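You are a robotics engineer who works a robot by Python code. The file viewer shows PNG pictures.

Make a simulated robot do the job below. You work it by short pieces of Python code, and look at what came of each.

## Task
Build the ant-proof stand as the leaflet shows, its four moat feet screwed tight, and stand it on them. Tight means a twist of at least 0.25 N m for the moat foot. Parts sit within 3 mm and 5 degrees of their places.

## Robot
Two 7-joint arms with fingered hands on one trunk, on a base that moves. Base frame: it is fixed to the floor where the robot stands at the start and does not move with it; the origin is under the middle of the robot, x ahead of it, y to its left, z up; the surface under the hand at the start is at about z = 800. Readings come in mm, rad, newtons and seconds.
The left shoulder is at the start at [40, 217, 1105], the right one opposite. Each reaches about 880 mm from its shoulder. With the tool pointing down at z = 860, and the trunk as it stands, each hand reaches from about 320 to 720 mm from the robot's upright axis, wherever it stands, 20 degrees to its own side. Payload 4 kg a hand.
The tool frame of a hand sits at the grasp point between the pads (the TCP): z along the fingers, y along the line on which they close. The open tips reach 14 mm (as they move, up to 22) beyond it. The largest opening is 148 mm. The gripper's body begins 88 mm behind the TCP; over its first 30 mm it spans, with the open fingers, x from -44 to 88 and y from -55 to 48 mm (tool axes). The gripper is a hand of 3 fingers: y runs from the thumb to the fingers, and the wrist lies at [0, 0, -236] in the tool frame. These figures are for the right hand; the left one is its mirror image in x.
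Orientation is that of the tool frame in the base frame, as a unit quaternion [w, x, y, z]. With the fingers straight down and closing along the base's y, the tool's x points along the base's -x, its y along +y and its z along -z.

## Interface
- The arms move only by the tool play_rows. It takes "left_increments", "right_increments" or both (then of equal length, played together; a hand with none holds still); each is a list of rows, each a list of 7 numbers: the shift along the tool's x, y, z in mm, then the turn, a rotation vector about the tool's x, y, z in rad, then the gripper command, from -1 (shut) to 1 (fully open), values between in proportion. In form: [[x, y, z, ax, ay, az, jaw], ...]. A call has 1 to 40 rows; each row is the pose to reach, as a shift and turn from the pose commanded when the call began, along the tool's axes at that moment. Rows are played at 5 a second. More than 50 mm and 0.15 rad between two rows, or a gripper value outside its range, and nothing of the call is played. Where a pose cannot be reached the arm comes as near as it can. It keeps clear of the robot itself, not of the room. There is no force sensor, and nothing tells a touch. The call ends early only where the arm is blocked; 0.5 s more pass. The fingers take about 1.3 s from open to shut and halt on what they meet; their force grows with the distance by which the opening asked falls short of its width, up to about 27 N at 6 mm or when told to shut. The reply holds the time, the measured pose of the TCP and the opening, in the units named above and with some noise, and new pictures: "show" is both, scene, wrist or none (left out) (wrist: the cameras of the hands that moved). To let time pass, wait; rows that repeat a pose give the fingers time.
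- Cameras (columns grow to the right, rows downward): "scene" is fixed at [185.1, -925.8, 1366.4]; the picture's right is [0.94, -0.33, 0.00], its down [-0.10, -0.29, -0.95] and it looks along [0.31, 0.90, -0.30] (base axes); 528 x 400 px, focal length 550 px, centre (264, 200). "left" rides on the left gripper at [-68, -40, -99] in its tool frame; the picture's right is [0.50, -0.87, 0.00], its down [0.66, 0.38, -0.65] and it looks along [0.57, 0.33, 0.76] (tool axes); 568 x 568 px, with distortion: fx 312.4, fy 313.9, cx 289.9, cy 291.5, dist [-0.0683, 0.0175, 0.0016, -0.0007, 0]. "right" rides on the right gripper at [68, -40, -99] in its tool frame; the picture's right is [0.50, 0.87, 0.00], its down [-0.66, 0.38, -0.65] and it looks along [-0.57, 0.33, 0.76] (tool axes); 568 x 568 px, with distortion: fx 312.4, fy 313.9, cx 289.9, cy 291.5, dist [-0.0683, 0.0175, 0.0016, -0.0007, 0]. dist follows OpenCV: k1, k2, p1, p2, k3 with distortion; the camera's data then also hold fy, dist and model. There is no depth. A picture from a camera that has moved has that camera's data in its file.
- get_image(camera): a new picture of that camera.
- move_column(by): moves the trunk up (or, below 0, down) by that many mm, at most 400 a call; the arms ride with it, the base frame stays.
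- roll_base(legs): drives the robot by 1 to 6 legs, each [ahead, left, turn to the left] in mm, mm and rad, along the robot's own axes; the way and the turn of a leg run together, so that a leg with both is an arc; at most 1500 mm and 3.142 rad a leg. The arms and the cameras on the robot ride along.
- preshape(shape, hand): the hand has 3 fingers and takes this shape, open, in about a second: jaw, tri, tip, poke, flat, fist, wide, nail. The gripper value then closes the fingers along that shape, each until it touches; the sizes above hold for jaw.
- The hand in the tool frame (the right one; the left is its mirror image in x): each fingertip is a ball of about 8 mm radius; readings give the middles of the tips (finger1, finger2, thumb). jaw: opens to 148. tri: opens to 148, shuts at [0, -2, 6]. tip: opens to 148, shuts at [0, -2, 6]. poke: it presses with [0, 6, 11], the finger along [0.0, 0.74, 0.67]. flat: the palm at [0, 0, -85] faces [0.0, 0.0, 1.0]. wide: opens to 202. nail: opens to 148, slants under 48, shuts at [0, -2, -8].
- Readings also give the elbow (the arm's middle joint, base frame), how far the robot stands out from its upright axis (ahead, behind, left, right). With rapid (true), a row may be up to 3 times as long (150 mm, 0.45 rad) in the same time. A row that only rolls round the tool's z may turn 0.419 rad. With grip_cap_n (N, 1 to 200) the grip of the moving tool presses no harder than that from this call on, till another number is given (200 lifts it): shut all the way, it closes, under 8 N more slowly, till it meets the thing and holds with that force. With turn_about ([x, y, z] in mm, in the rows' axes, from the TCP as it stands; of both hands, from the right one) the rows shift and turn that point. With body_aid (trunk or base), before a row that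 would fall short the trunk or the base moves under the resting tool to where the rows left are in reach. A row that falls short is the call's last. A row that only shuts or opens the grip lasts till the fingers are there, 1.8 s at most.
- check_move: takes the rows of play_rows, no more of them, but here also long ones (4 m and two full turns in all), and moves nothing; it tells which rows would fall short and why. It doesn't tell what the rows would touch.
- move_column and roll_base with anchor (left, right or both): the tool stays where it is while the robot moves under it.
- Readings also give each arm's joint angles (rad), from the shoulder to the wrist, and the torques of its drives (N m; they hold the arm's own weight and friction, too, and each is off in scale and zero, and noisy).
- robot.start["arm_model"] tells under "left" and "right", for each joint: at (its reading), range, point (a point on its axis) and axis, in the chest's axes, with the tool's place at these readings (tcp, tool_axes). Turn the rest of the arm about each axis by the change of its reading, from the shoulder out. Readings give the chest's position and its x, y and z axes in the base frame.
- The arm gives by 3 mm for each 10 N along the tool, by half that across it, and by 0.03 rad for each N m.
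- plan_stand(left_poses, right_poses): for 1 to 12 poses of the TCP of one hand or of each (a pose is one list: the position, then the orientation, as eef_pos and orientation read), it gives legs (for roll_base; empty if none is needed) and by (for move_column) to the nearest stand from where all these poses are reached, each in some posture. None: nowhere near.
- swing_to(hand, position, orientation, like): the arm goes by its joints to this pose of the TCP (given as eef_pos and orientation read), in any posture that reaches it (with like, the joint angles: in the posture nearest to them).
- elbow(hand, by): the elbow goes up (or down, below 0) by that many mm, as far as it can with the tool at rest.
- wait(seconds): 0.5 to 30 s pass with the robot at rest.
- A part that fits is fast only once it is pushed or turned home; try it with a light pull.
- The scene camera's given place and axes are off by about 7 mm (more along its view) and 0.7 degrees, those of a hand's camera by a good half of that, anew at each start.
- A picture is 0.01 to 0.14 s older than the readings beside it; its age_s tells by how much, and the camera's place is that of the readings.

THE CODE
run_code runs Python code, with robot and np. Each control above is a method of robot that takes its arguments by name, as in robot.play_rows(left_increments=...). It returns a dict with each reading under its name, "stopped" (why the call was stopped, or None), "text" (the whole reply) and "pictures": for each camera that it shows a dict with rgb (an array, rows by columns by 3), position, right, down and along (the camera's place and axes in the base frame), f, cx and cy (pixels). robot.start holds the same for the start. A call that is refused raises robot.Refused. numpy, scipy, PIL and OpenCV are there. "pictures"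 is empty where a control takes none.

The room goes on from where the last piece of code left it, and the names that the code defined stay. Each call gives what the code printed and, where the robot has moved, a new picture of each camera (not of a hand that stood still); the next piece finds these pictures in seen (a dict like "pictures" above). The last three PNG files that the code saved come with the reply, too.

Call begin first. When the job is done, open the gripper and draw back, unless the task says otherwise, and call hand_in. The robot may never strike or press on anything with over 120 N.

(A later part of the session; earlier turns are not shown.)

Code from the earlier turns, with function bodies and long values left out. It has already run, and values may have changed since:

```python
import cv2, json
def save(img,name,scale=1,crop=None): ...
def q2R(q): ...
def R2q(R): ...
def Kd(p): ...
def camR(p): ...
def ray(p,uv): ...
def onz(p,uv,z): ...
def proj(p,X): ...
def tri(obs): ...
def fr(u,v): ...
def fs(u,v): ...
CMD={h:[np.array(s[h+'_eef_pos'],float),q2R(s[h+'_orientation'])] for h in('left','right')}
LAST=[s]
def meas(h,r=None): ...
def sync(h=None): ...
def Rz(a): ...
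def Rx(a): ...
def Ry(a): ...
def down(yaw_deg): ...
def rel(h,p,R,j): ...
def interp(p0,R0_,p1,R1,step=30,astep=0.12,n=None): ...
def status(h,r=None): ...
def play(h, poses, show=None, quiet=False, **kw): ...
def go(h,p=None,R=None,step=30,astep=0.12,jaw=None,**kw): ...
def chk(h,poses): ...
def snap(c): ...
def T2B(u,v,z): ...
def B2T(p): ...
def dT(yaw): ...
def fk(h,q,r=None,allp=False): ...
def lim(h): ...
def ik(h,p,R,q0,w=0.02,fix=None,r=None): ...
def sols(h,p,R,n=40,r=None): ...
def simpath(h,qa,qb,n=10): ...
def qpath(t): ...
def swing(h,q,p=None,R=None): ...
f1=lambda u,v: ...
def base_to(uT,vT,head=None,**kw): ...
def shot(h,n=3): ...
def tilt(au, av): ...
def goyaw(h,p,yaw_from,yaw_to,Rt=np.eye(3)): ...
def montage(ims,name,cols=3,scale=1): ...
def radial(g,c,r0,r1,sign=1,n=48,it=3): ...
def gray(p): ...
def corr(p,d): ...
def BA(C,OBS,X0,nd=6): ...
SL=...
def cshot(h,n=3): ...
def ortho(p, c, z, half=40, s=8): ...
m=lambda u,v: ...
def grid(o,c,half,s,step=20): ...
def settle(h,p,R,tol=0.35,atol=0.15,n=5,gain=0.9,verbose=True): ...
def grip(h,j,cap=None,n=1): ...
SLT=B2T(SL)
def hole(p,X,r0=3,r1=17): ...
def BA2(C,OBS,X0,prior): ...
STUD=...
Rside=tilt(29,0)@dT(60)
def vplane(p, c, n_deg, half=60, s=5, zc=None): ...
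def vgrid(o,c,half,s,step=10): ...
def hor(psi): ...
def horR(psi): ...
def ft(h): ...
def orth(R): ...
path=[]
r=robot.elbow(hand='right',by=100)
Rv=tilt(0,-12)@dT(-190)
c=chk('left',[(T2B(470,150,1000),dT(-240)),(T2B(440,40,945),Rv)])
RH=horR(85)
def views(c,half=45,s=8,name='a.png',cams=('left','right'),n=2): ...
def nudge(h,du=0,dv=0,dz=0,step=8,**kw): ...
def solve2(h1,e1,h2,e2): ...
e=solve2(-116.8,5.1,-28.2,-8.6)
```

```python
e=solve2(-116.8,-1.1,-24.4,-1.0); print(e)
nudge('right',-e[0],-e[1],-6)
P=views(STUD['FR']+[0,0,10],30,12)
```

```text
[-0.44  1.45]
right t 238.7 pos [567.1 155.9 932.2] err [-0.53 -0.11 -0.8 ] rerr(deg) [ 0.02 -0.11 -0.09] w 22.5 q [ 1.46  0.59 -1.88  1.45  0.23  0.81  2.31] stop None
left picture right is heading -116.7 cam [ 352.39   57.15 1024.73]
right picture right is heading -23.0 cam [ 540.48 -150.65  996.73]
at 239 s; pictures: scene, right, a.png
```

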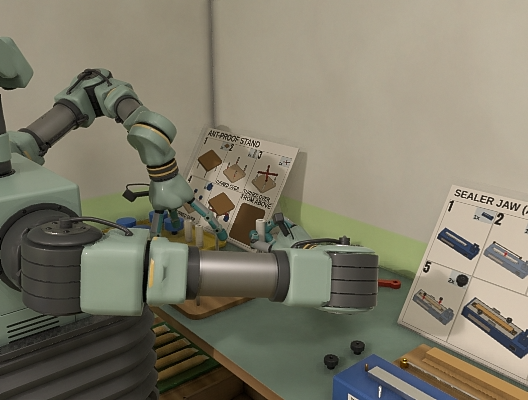

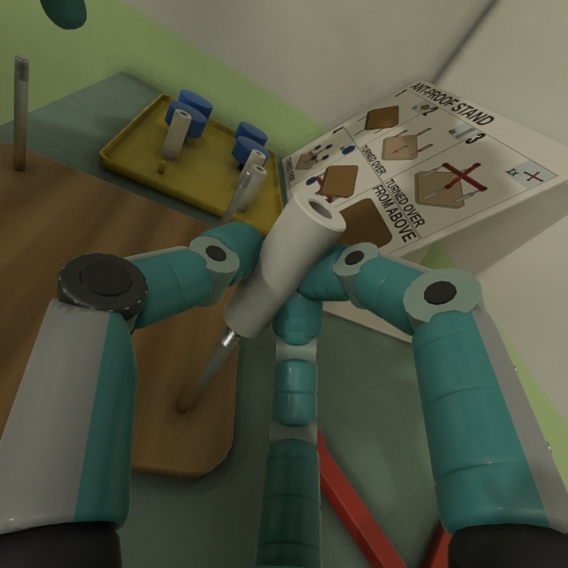

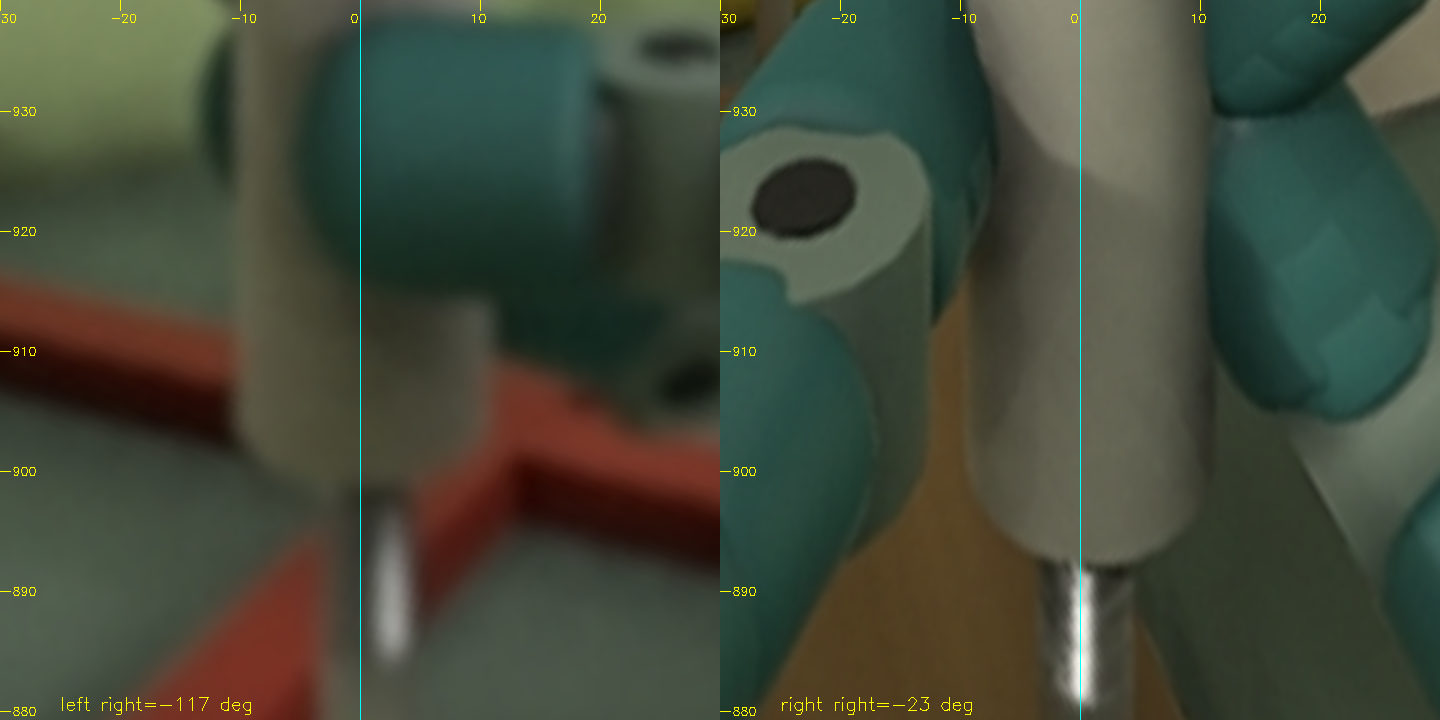

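```python
nudge('right',-0.3,-0.3,-9,step=3); ft('right')
P=views(STUD['FR']+[0,0,10],45,8)
```

```text
right t 240.0 pos [567.9 153.6 923.3] err [ 0.44 -2.02 -0.7 ] rerr(deg) [ 0.02 -0.11 -0.09] w 22.5 q [ 1.44  0.58 -1.88  1.44  0.22  0.82  2.29] stop None
   w 22.5 [[4.5, 8.3, 1.0], [-6.3, 7.8, 2.0], [-0.4, -19.0, 4.6]]
left picture right is heading -116.7 cam [ 352.39   57.15 1024.73]
right picture right is heading -23.2 cam [ 539.44 -152.5   988.24]
at 240 s; pictures: scene, right, a.png
```

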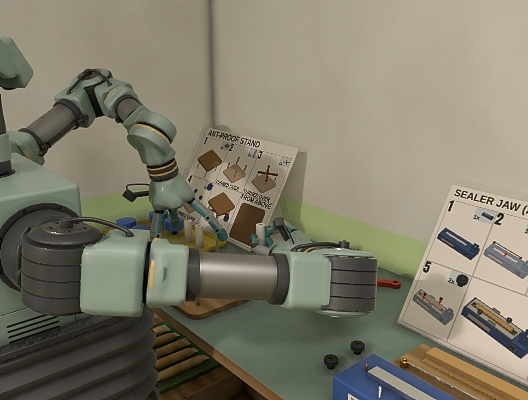

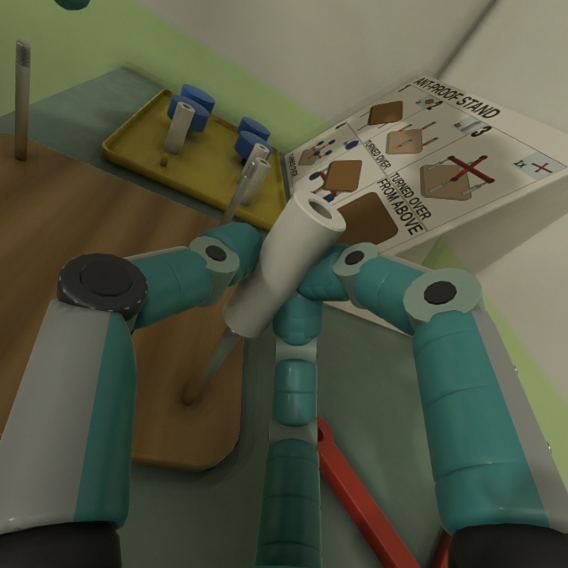

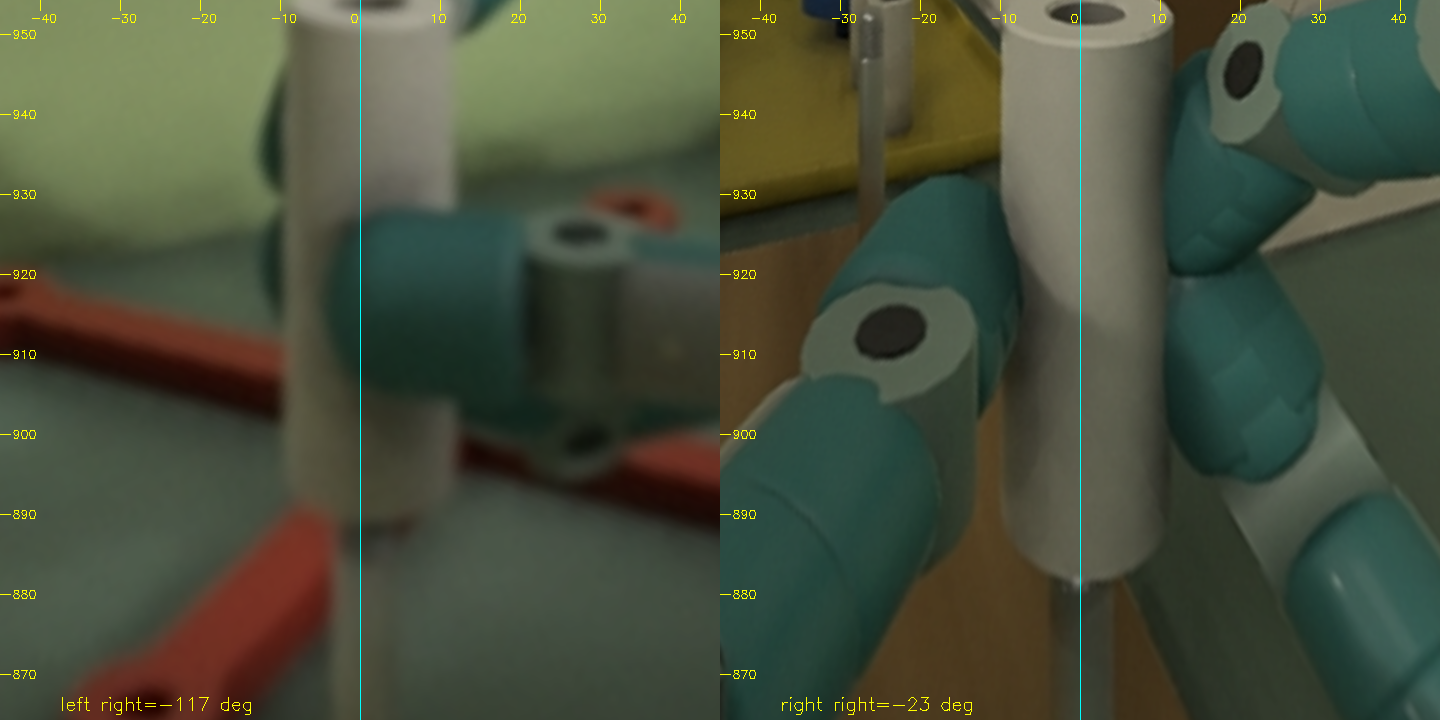

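```python
nudge('right',-0.3,0.5,-36,step=5); ft('right'); print(B2T(LAST[0]['right_elbow']))
grip('right',-0.45)
robot.wait(seconds=1)
P=views(STUD['FR']+[0,0,-35],60,6)
```

```text
right t 242.0 pos [566.8 156.3 887.4] err [-0.2   0.32 -0.6 ] rerr(deg) [ 0.02 -0.11 -0.09] w 22.5 q [ 1.36  0.56 -1.87  1.37  0.2   0.87  2.24] stop None
   w 22.5 [[4.5, 8.3, 1.0], [-6.3, 7.8, 2.0], [-0.4, -19.0, 4.6]]
[ 373.22 -466.54 1007.6 ]
right grip 40.4 [[25.0, 14.2, 6.0], [-24.7, 15.3, 5.7], [-0.2, -29.6, 6.2]]
left picture right is heading -116.7 cam [ 352.39   57.15 1024.73]
right picture right is heading -23.5 cam [ 539.28 -151.25  951.14]
at 244 s; pictures: scene, right, a.png
```

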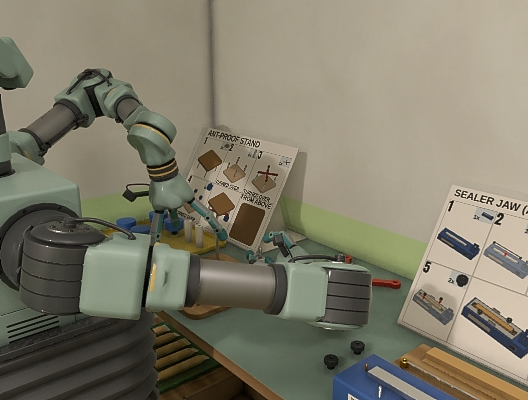

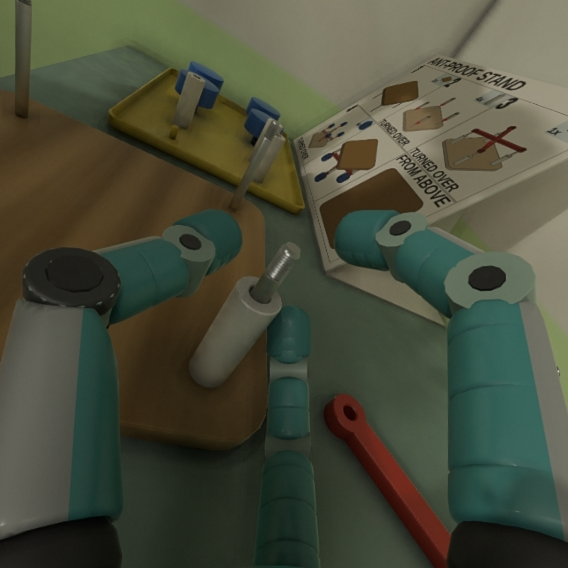

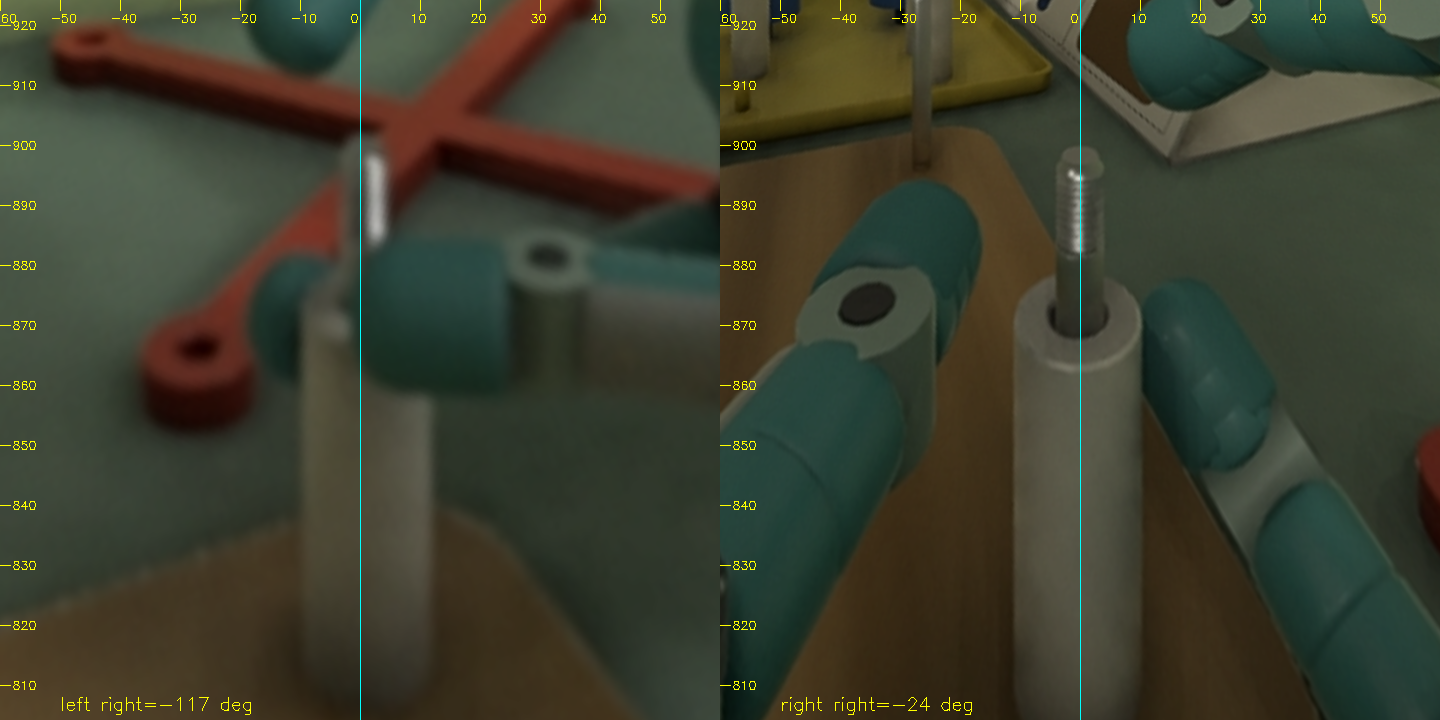

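```python
nudge('right',-4,-45,5,step=15); nudge('right',0,0,70,step=25)
go('left',T2B(470,130,1000),dT(-240))
back=path[::-1][1:]+[(T2B(540,-170,950),dT(-40))]
c=chk('right',back)
if 'every row' in c['text']:
    play('right',back[:9]); print(B2T(LAST[0]['right_elbow']))
    play('right',back[9:]); print(B2T(LAST[0]['right_elbow']))
    go('right',T2B(495,-190,960),dT(60)); grip('right',1,cap=200)
    go('right',T2B(495,-190,890),Rside); print(B2T(LAST[0]['right_elbow']))
```

```text
right t 245.6 pos [578.6 112.7 892.5] err [-1.02  0.1  -0.5 ] rerr(deg) [ 0.06 -0.05 -0.14] w 39.8 q [ 1.38  0.65 -1.89  1.39  0.15  0.95  2.24] stop None
right t 246.8 pos [579.3 110.6 961.4] err [-0.32 -2.   -1.6 ] rerr(deg) [-0.05 -0.06 -0.02] w 39.8 q [ 1.53  0.7  -1.9   1.5   0.18  0.87  2.36] stop None
left t 248.9 pos [ 389.   289.5 1000.4] err [-1.67 -2.35  0.4 ] rerr(deg) [-0.18  0.18 -0.2 ] w 147.8 q [ 2.18  0.73 -1.93  1.89 -1.69  1.81  1.01] stop None
every row is in reach
right fingertips at the last pose, as now bent (base frame): [[547.0, 59.0, 943.0], [594.0, 44.0, 943.0], [556.0, 10.0, 943.0]]
right t 251.4 pos [568.9 106.1 961.2] err [0.93 1.57 1.02] rerr(deg) [ 0.15 -0.06 -0.04] w 39.8 q [ 1.6   0.31 -2.01  0.75 -0.59  1.99  1.88] stop None
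[ 412.32 -381.97 1083.6 ]
right t 256.3 pos [564.5  38.9 949.2] err [-0.37  1.13 -0.8 ] rerr(deg) [0.   0.   0.17] w 39.8 q [ 2.2   0.26 -2.26  1.56 -1.3   1.38  2.81] stop None
[ 359.48 -364.15 1277.  ]
right t 259.9 pos [530.1   2.8 958.8] err [-0.1   0.01 -1.2 ] rerr(deg) [-0.34 -0.14 -0.38] w 39.8 q [ 2.21  0.4  -2.15  1.77 -1.44  1.45  1.21] stop None
right grip 147.3 [[69.6, 40.7, 6.3], [-70.9, 41.9, 5.4], [0.3, -82.2, 5.9]]
right t 263.9 pos [529.9   1.1 889.7] err [-0.3  -1.69 -0.3 ] rerr(deg) [ 0.06  0.07 -0.09] w 147.3 q [ 1.91  0.75 -2.02  1.89 -1.35  1.01  1.16] stop None
[ 331.35 -523.85 1168.4 ]
at 264 s; pictures: scene, right, left
```

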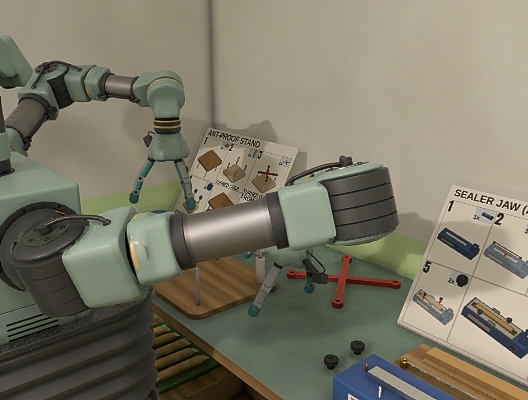

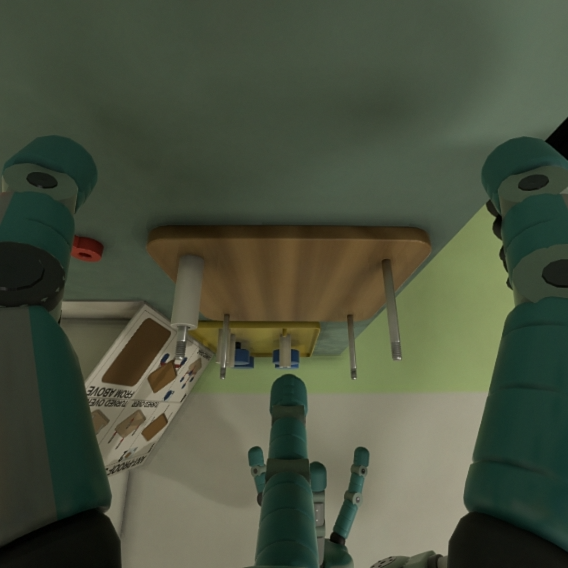

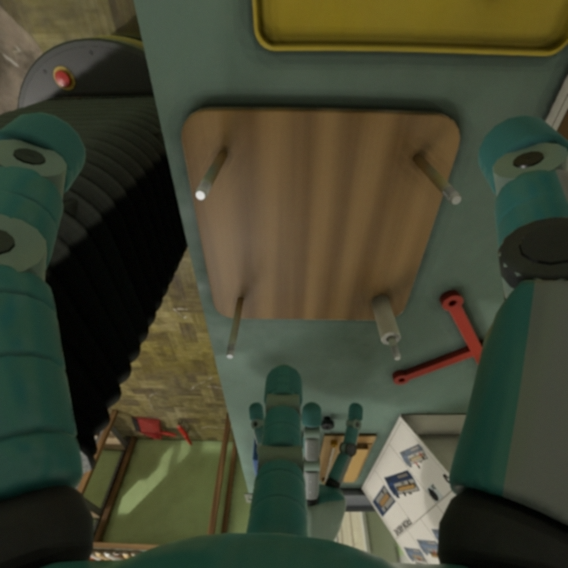

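```python
YW=-345
def pick_sleeve(j,yfrom):
    u,v,_=SLT[j]
    grip('left',-0.35)
    goyaw('left',T2B(u,v,960),yfrom,YW)
    go('left',T2B(u+1,v+1,888),step=20)
    p=cshot('left'); X=B2T(onz(p,hole(p,SL[j]),863.2)); mp=B2T(meas('left')[0]); d=X[:2]-mp[:2]; print('sleeve',X,'offset',d)
    if np.linalg.norm(d)>5: return False
    nudge('left',d[0],d[1],-38,step=10); print(B2T(LAST[0]['left_elbow']))
    p0=cshot('left')
    grip('left',-0.6); grip('left',-1,cap=200)
    p1=cshot('left')
    nudge('left',0,0,8,step=4); ft('left')
    r=robot.wait(seconds=2); LAST[0]=r; ft('left')
    nudge('left',0,0,14,step=5); ft('left')
    p2=cshot('left')
    montage([p['rgb'][130:370,165:405] for p in (p0,p1,p2)],'a.png',scale=2.5)
    return True
pick_sleeve(2,-240)
```

```text
left grip 46.7 [[-26.6, 14.8, 5.3], [26.2, 14.8, 5.2], [0.4, -32.9, 6.3]]
left t 270.2 pos [482.6 436.1 959.6] err [-0.83 -1.16 -0.4 ] rerr(deg) [ 0.04  0.25 -0.3 ] w 48.1 q [ 2.04  0.63 -2.12  1.23 -1.68  1.77 -1.39] stop None
left t 271.5 pos [483.7 437.3 887.5] err [-0.3  -1.25 -0.5 ] rerr(deg) [ 0.07  0.14 -0.19] w 48.1 q [ 1.91  0.66 -2.1   1.28 -1.71  1.62 -1.28] stop None
sleeve [610.3  231.85 863.2 ] offset [0.79 0.12]
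left t 272.8 pos [483.8 437.5 850.1] err [-0.9  -1.46  0.1 ] rerr(deg) [ 0.18  0.18 -0.19] w 48.1 q [ 1.84  0.67 -2.09  1.28 -1.72  1.55 -1.24] stop None
[ 356.41  338.24 1154.7 ]
left grip 28.2 [[-18.7, 11.2, 6.1], [18.6, 11.1, 5.1], [-0.6, -23.6, 5.6]]
left grip 16.3 [[-12.5, 6.0, 4.5], [13.2, 8.9, 5.8], [0.5, -12.4, 5.3]]
left t 276.4 pos [484.3 437.3 858.2] err [-0.4  -1.66  0.2 ] rerr(deg) [ 0.11  0.04 -0.19] w 16.3 q [ 1.85  0.67 -2.09  1.28 -1.72  1.57 -1.25] stop None
   w 16.3 [[-12.5, 6.0, 4.5], [12.9, 8.4, 6.0], [-0.2, -13.5, 4.8]]
   w 16.4 [[-10.0, 8.6, 3.0], [16.6, 5.5, 5.5], [0.0, -13.0, 5.0]]
left t 279.7 pos [484.5 438.6 871.7] err [-0.2  -0.36 -0.3 ] rerr(deg) [ 0.07  0.14 -0.19] w 16.4 q [ 1.89  0.66 -2.11  1.28 -1.7   1.58 -1.26] stop None
   w 16.4 [[-12.3, 6.1, 5.2], [14.2, 7.7, 4.9], [0.0, -13.0, 5.0]]
at 280 s; pictures: scene, left, a.png
```

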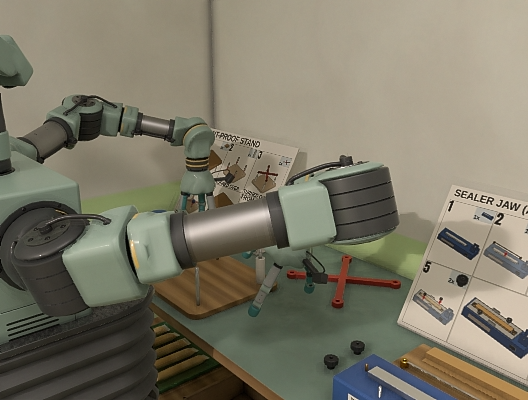

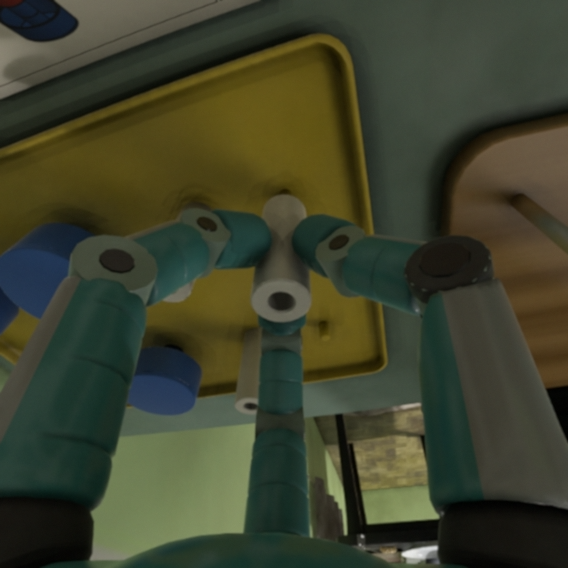

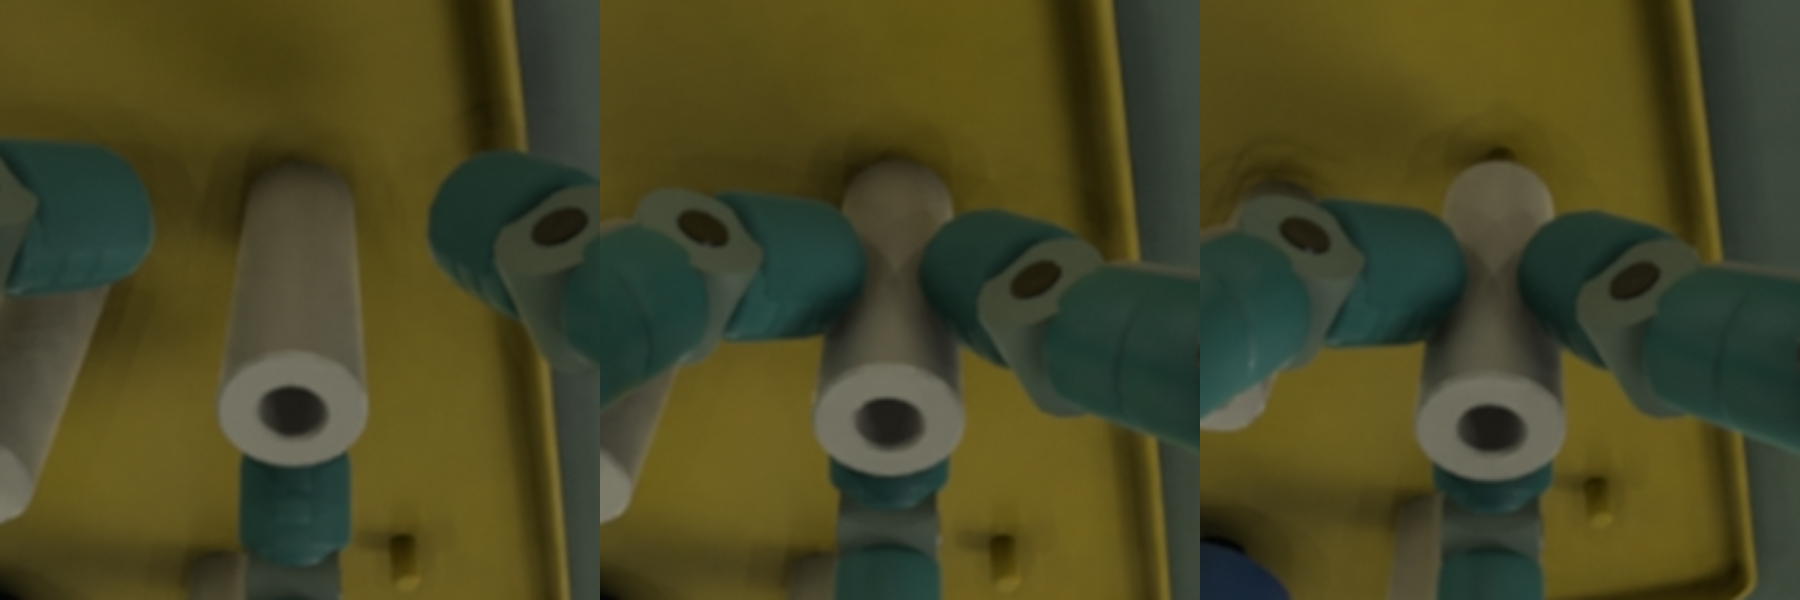

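```python
nudge('left',0,0,-19,step=4); ft('left')
def watch(h,n=4,X=None):
    for i in range(n):
        r=robot.wait(seconds=0.5); LAST[0]=r; p=snap(h)
        c=radial(gray(p),X or (281,298),4,18)[0]
        print('  ',r[h+'_gripper_width'],r[h+'_fingertips'],c)
watch('left')
grip('left',-0.5); nudge('left',0,0,-3); watch('left',1,(282,294))
for j in (-0.74,-0.79,-0.84):
    grip('left',j); watch('left',3,(282,294))
```

```text
left t 281.4 pos [485.2 437.8 852.7] err [ 0.5  -1.16 -0.3 ] rerr(deg) [ 0.07  0.14 -0.19] w 16.4 q [ 1.85  0.66 -2.11  1.28 -1.7   1.54 -1.24] stop None
   w 16.4 [[-12.3, 6.1, 5.2], [14.2, 7.7, 4.9], [0.0, -13.0, 5.0]]
   16.4 [[-12.3, 6.1, 5.2], [14.2, 7.7, 4.9], [0.0, -13.0, 5.0]] [280.86 299.68]
   16.4 [[-12.0, 6.8, 5.0], [14.2, 7.7, 4.9], [0.0, -13.0, 5.0]] [279.87 299.96]
   16.4 [[-12.0, 6.8, 5.0], [14.2, 7.7, 4.9], [0.0, -13.0, 5.0]] [279.89 299.99]
   16.4 [[-12.0, 6.8, 5.0], [14.2, 7.7, 4.9], [0.0, -13.0, 5.0]] [279.92 299.98]
left grip 35.8 [[-22.8, 12.4, 5.9], [23.0, 13.6, 6.0], [0.5, -26.5, 6.3]]
left t 285.5 pos [484.5 437.4 851.1] err [-0.2  -1.56  1.1 ] rerr(deg) [ 0.07  0.14 -0.19] w 36.1 q [ 1.85  0.66 -2.11  1.28 -1.7   1.54 -1.24] stop None
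   36.1 [[-22.8, 12.4, 5.9], [23.0, 13.6, 6.0], [0.5, -26.5, 6.3]] [281.71 293.69]
left grip 19.2 [[-16.1, 8.9, 6.3], [15.2, 9.0, 7.1], [-0.2, -18.0, 6.4]]
   19.5 [[-15.4, 9.2, 5.7], [15.6, 9.1, 6.5], [-0.2, -18.0, 6.4]] [280.98 291.88]
   19.5 [[-15.4, 9.2, 5.7], [15.6, 9.1, 6.5], [-0.2, -18.0, 6.4]] [281.07 291.97]
   19.5 [[-15.4, 9.2, 5.7], [15.6, 9.1, 6.5], [-0.2, -18.0, 6.4]] [281.04 291.89]
left grip 18.6 [[-13.3, 6.5, 4.9], [14.7, 8.7, 5.2], [0.0, -15.4, 4.7]]
   18.6 [[-13.3, 6.5, 4.9], [14.7, 8.7, 5.2], [0.0, -15.4, 4.7]] [281.1 296.2]
   18.6 [[-13.3, 6.5, 4.9], [14.7, 8.7, 5.2], [0.0, -15.4, 4.7]] [281.11 296.21]
   18.6 [[-13.3, 6.5, 4.9], [14.7, 8.7, 5.2], [0.0, -15.4, 4.7]] [280.74 296.47]
left grip 17.8 [[-12.1, 7.2, 4.1], [13.9, 7.0, 4.7], [0.0, -14.4, 5.3]]
   17.8 [[-12.1, 7.2, 4.1], [13.9, 7.0, 4.7], [0.0, -14.4, 5.3]] [281.97 298.51]
   17.8 [[-12.1, 7.2, 4.1], [13.9, 7.0, 4.7], [0.0, -14.4, 5.3]] [282.02 298.54]
   17.8 [[-12.1, 7.2, 4.1], [13.9, 7.0, 4.7], [0.0, -14.4, 5.3]] [282.01 298.66]
at 294 s; pictures: scene, left
```

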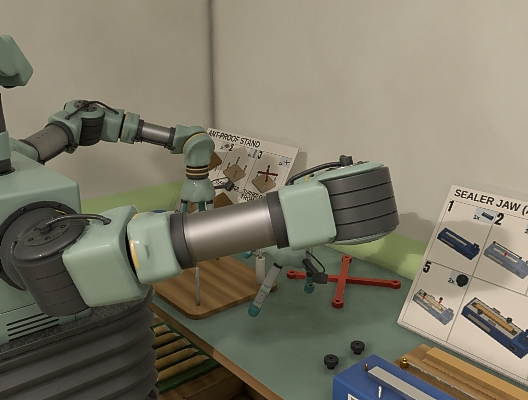

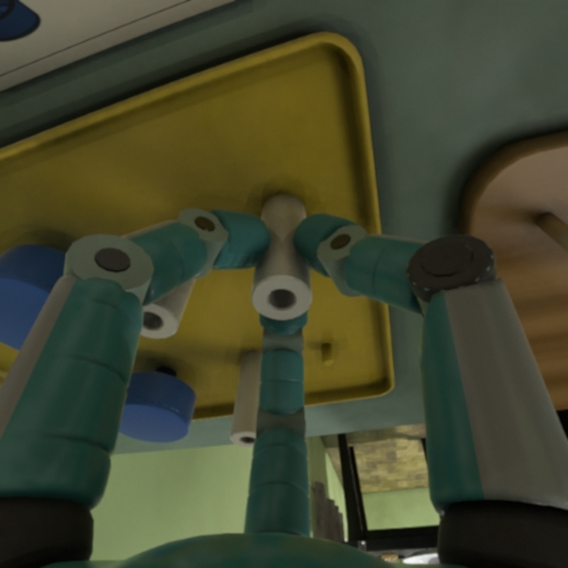

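```python
grip('left',-0.5); robot.wait(seconds=0.5)
grip('left',-0.78); watch('left',1,(282,294))
nudge('left',0,0,5,step=3); watch('left',1,(282,294))
for yw in (-375,-335,-375,-345):
    go('left',None,dT(yw),quiet=True); ft('left'); print(radial(gray(snap('left')),(282,295),4,18)[0])
```

```text
left grip 36.4 [[-21.7, 13.0, 6.0], [22.9, 13.6, 5.7], [0.1, -25.6, 5.2]]
left grip 20.2 [[-13.0, 5.9, 4.0], [12.8, 8.5, 5.9], [0.0, -13.7, 3.9]]
   20.2 [[-12.8, 6.7, 3.7], [12.8, 8.5, 5.9], [0.0, -13.7, 3.9]] [280.77 295.58]
left t 298.1 pos [483.5 437.6 856. ] err [-1.2  -1.36  1.  ] rerr(deg) [ 0.07  0.14 -0.19] w 20.2 q [ 1.86  0.66 -2.11  1.28 -1.7   1.55 -1.25] stop None
   20.2 [[-12.8, 6.7, 3.7], [12.8, 8.5, 5.9], [0.0, -13.7, 3.9]] [280.78 295.96]
   w 20.6 [[-12.1, 7.9, 4.0], [15.0, 9.0, 5.0], [0.0, -13.7, 3.9]]
[279.74 296.46]
   w 20.6 [[-12.1, 7.9, 4.0], [15.0, 9.0, 5.0], [0.0, -13.7, 3.9]]
[280.41 297.04]
   w 20.4 [[-12.1, 7.9, 4.0], [13.7, 8.0, 4.1], [0.0, -13.7, 3.9]]
[278.28 296.31]
   w 19.7 [[-13.1, 7.5, 4.1], [13.3, 6.8, 4.3], [0.5, -14.1, 4.9]]
[279.22 294.99]
at 307 s; pictures: scene, left
```

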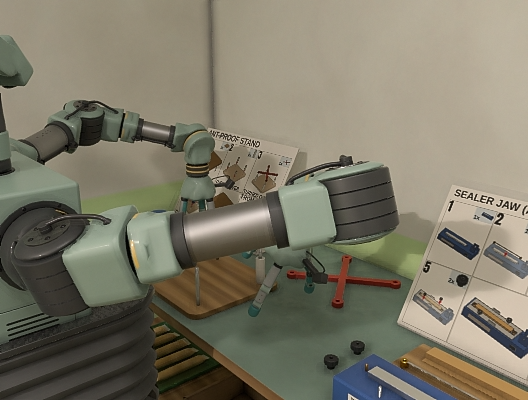

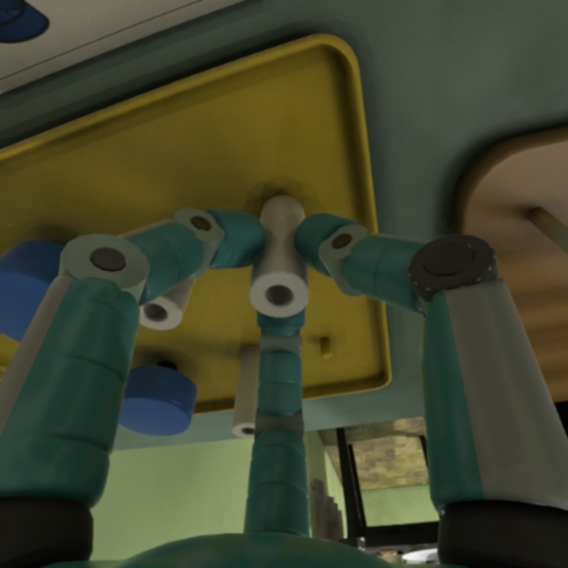

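```python
def wig():
    for yw in (-375,-335,-375,-345):
        go('left',None,dT(yw),quiet=True); print('   ',LAST[0]['left_gripper_width'],LAST[0]['left_fingertips'],radial(gray(snap('left')),(282,295),4,18)[0])
for j,cap in ((-0.75,200),(-0.85,5)):
    nudge('left',0,0,-5,step=3,quiet=True)
    grip('left',-0.5); robot.wait(seconds=0.5)
    grip('left',j,cap=cap); watch('left',1,(282,294))
    nudge('left',0,0,5,step=3,quiet=True); watch('left',1,(282,294))
    wig(); wig()
```

```text
left grip 37.0 [[-21.6, 13.4, 5.8], [23.4, 13.0, 6.3], [0.0, -25.9, 6.4]]
left grip 20.6 [[-13.1, 6.1, 4.2], [12.8, 7.8, 4.7], [0.3, -14.9, 4.1]]
   20.3 [[-13.0, 8.0, 4.9], [13.4, 7.8, 4.9], [-0.3, -16.4, 4.6]] [282.44 293.31]
   20.9 [[-13.3, 7.5, 3.4], [13.4, 7.8, 4.9], [-0.3, -15.5, 5.6]] [281.84 294.4 ]
    20.9 [[-13.3, 7.5, 3.4], [13.4, 7.8, 4.9], [-0.3, -15.5, 5.6]] [281.47 294.28]
    21.0 [[-13.3, 9.0, 4.6], [13.4, 7.8, 4.9], [-0.5, -15.2, 4.2]] [280.47 295.3 ]
    20.9 [[-13.3, 9.0, 4.6], [13.1, 8.8, 4.5], [-0.5, -15.2, 4.2]] [278.44 294.96]
    21.0 [[-13.2, 7.5, 3.8], [12.6, 8.2, 4.4], [-0.5, -15.2, 4.2]] [281.02 294.25]
    20.9 [[-13.2, 7.5, 3.8], [12.6, 8.2, 4.4], [-0.5, -15.2, 4.2]] [280.85 293.91]
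    21.4 [[-13.2, 7.5, 3.8], [12.6, 8.2, 4.4], [-0.5, -15.2, 4.2]] [280.93 294.58]
    21.2 [[-12.1, 7.6, 3.7], [12.6, 8.2, 4.4], [-0.5, -15.2, 4.2]] [280.31 294.74]
    20.8 [[-13.0, 7.8, 4.6], [14.3, 7.9, 5.0], [0.4, -15.9, 4.6]] [282.77 294.09]
left grip 35.9 [[-21.6, 12.8, 6.4], [21.2, 13.5, 5.5], [0.1, -26.1, 5.8]]
left grip 17.2 [[-14.1, 6.3, 6.1], [14.0, 8.2, 6.0], [-0.3, -16.0, 4.6]]
   16.7 [[-14.2, 8.0, 6.4], [14.0, 8.2, 6.0], [0.0, -15.8, 6.0]] [281.3  292.59]
   16.7 [[-14.2, 8.0, 6.4], [14.0, 8.2, 6.0], [0.0, -15.8, 6.0]] [281.32 292.65]
    15.8 [[-13.1, 7.9, 5.7], [14.0, 8.2, 6.0], [0.0, -15.8, 6.0]] [281.42 292.23]
    15.7 [[-13.1, 7.9, 5.7], [14.0, 8.2, 6.0], [-0.6, -15.8, 5.9]] [282.23 292.73]
    15.3 [[-14.1, 7.8, 5.3], [14.0, 8.2, 6.0], [-0.6, -15.8, 5.9]] [279.64 291.44]
    15.2 [[-14.1, 7.8, 5.3], [14.0, 8.2, 6.0], [-0.6, -15.8, 5.9]] [280.37 291.79]
    15.2 [[-14.1, 7.8, 5.3], [14.0, 8.2, 6.0], [-0.6, -15.8, 5.9]] [279.4  291.49]
    15.0 [[-14.1, 7.8, 5.3], [14.0, 8.2, 6.0], [-0.6, -15.8, 5.9]] [279.36 291.77]
    15.0 [[-14.1, 7.8, 5.3], [14.0, 8.2, 6.0], [-0.6, -15.8, 5.9]] [278.76 291.34]
    14.6 [[-14.1, 7.8, 5.3], [14.0, 8.2, 6.0], [-0.6, -15.8, 5.9]] [280.13 291.84]
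at 347 s; pictures: scene, left
```

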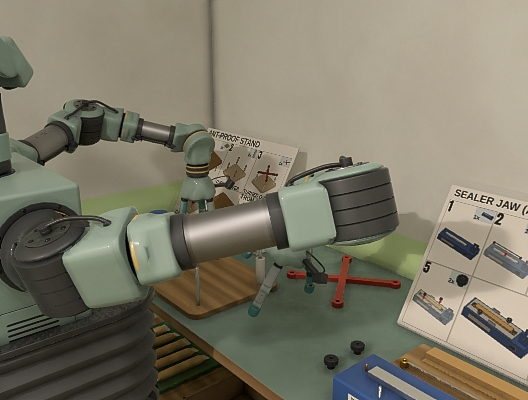

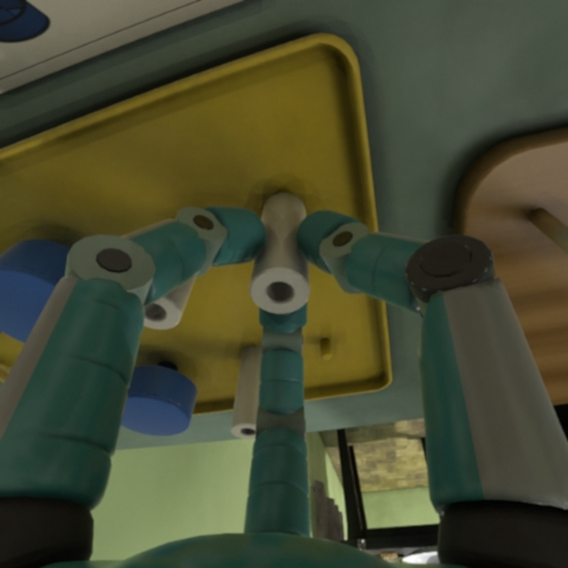

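```python
nudge('left',0,0,-5,step=3,quiet=True)
grip('left',-0.5); robot.wait(seconds=0.5)
grip('left',-0.78,cap=200); watch('left',1,(282,294))
nudge('left',0,0,20,step=5); watch('left',1,(282,294))
def to_stud(k,z=958):
    c=B2T(CMD['left'][0])
    go('left',T2B(c[0],c[1],z),step=15); ft('left')
    if LAST[0]['left_gripper_width']<10: return
    go('left',T2B(STUD[k][0]+1,STUD[k][1]+1,z),step=12); watch('left',1,(282,294))
to_stud('FL')
P=views(STUD['FL']+[0,0,25],50,7)
```

```text
left grip 34.9 [[-22.1, 12.7, 6.8], [22.4, 12.2, 5.7], [0.0, -26.0, 5.2]]
left grip 18.0 [[-12.0, 6.8, 5.3], [14.9, 8.0, 5.1], [0.2, -14.4, 4.7]]
   18.7 [[-12.9, 6.7, 4.2], [14.9, 8.0, 5.1], [0.2, -14.4, 4.7]] [283.18 295.29]
left t 353.5 pos [484.2 437.7 870.5] err [-0.5  -1.26  0.5 ] rerr(deg) [ 0.26  0.32 -0.19] w 18.6 q [ 1.88  0.66 -2.1   1.28 -1.71  1.59 -1.27] stop None
   18.3 [[-12.6, 7.0, 4.6], [14.9, 8.0, 5.1], [0.2, -14.4, 4.7]] [282.92 295.4 ]
left t 355.8 pos [485.3 437.9 956.3] err [ 0.6  -1.06 -1.7 ] rerr(deg) [ 0.18  0.18 -0.3 ] w 18.3 q [ 2.04  0.63 -2.13  1.22 -1.68  1.77 -1.4 ] stop None
   w 18.3 [[-11.1, 8.9, 5.0], [14.9, 8.0, 5.1], [0.2, -14.4, 4.7]]
left t 358.6 pos [499.4 314.9 957.6] err [-1.41 -2.5  -0.4 ] rerr(deg) [-0.11 -0.04 -0.3 ] w 18.8 q [ 2.04  0.51 -2.04  1.43 -1.65  1.7  -1.04] stop None
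   18.8 [[-11.1, 8.9, 5.0], [14.9, 8.0, 5.1], [0.2, -14.4, 4.7]] [281.75 295.2 ]
left picture right is heading 71.4 cam [ 649.12   89.9  1051.28]
right picture right is heading -11.8 cam [ 494.43 -302.69  934.93]
at 359 s; pictures: scene, left, a.png
```

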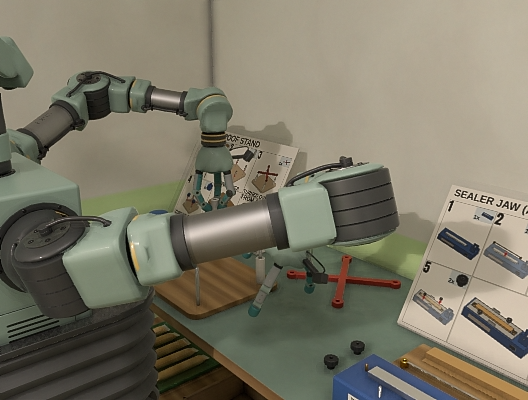

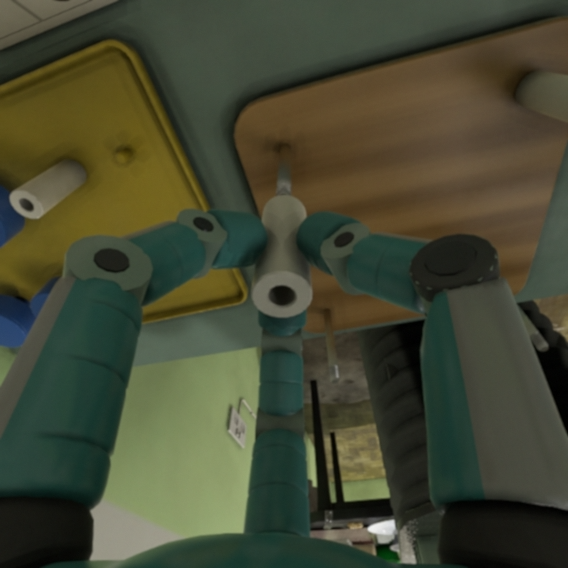

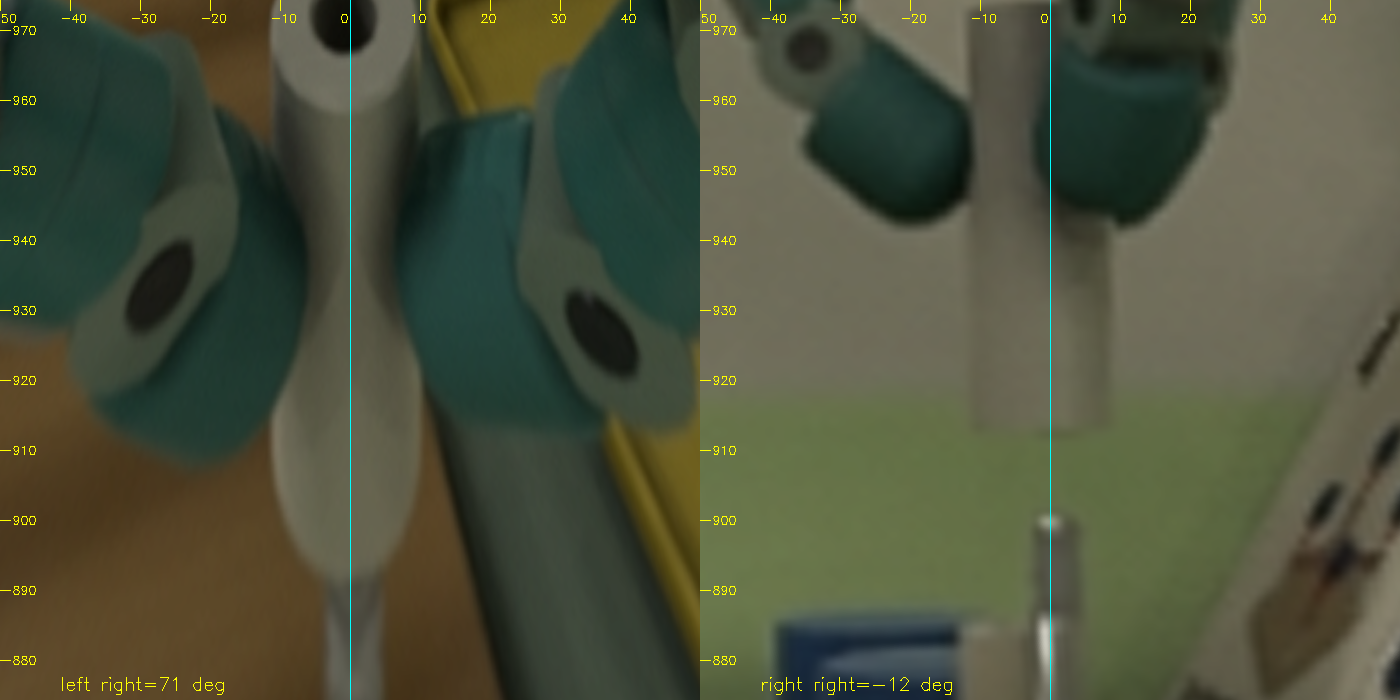

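```python
e=solve2(71.4,-1.0,-11.8,-2.2); print(e)
nudge('left',-e[0],-e[1],-9)
P=views(STUD['FL']+[0,0,0],30,12)
```

```text
[-2.31 -0.28]
left t 360.0 pos [502.2 315.9 949.7] err [-0.66 -2.6   0.7 ] rerr(deg) [-0.14  0.07 -0.19] w 18.8 q [ 2.03  0.51 -2.04  1.43 -1.66  1.69 -1.03] stop None
left picture right is heading 72.1 cam [ 651.59   89.91 1043.28]
right picture right is heading -11.8 cam [ 494.43 -302.69  934.93]
at 360 s; pictures: scene, left, a.png
```

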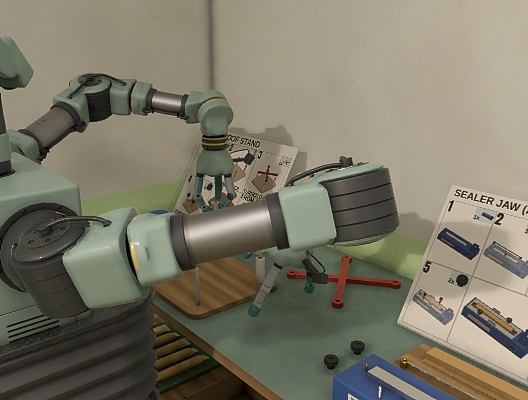

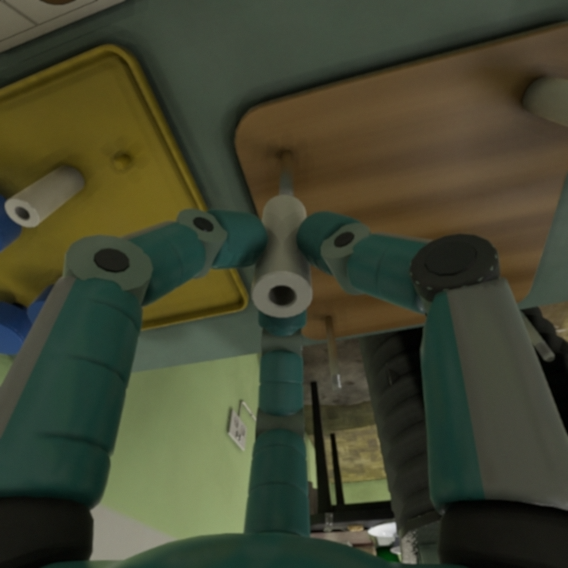

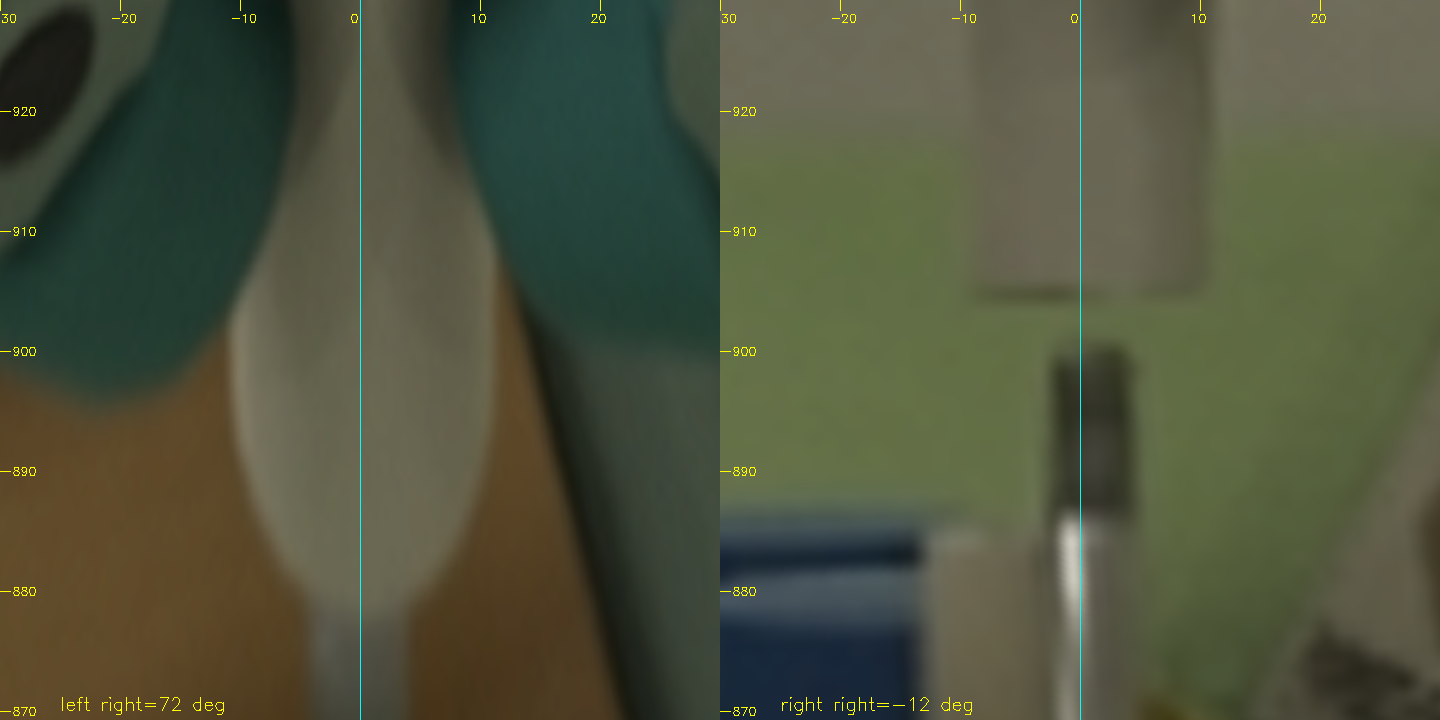

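```python
def holepx(): return radial(gray(snap('left')),(282,295),4,18)[0]
def insert(k,zend):
    h0=holepx()
    nudge('left',0,0,-10,step=3); h1=holepx(); print(h0,h1); ft('left')
    if np.linalg.norm(h1-h0)>2.5 or LAST[0]['stopped']: print('shifted'); return False
    nudge('left',0,0,-30,step=5); h1=holepx(); print(h1)
    if np.linalg.norm(h1-h0)>4 or LAST[0]['stopped']: print('shifted'); return False
    nudge('left',0,0,zend-meas('left')[0][2],step=6); ft('left')
    grip('left',-0.4)
    nudge('left',0,0,100,step=20)
    return True
insert('FL',859.5)
P=views(STUD['FL']+[0,0,-40],60,6)
```

```text
left t 361.2 pos [502.3 317.4 938.8] err [-0.56 -1.1  -0.2 ] rerr(deg) [-0.   0.  -0.3] w 18.8 q [ 2.01  0.51 -2.04  1.44 -1.66  1.67 -1.02] stop None
[282.06 295.29] [281.97 295.08]
   w 18.8 [[-11.1, 8.9, 5.0], [14.9, 8.0, 5.1], [0.2, -14.4, 4.7]]
left t 363.0 pos [501.3 317.8 908.5] err [-1.56 -0.7  -0.5 ] rerr(deg) [-0.04  0.11 -0.3 ] w 18.9 q [ 1.96  0.52 -2.04  1.46 -1.68  1.61 -0.97] stop None
[281.52 294.97]
left t 365.5 pos [502.3 316.2 859.7] err [-0.56 -2.3  -0.3 ] rerr(deg) [-0.04  0.11 -0.3 ] w 18.8 q [ 1.87  0.53 -2.04  1.48 -1.72  1.52 -0.91] stop None
   w 18.8 [[-12.8, 8.0, 4.7], [14.9, 8.0, 5.1], [0.2, -14.4, 4.7]]
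left grip 42.3 [[-24.5, 15.5, 6.1], [25.6, 14.4, 6.5], [0.0, -29.7, 5.5]]
left t 368.4 pos [500.9 316.7 959.6] err [-1.96 -1.8  -0.4 ] rerr(deg) [-0.04  0.11 -0.3 ] w 42.4 q [ 2.04  0.51 -2.04  1.42 -1.66  1.72 -1.05] stop None
left picture right is heading 71.7 cam [ 650.95   89.6  1052.18]
right picture right is heading -11.7 cam [ 494.52 -302.72  934.93]
at 368 s; pictures: scene, left, a.png
```

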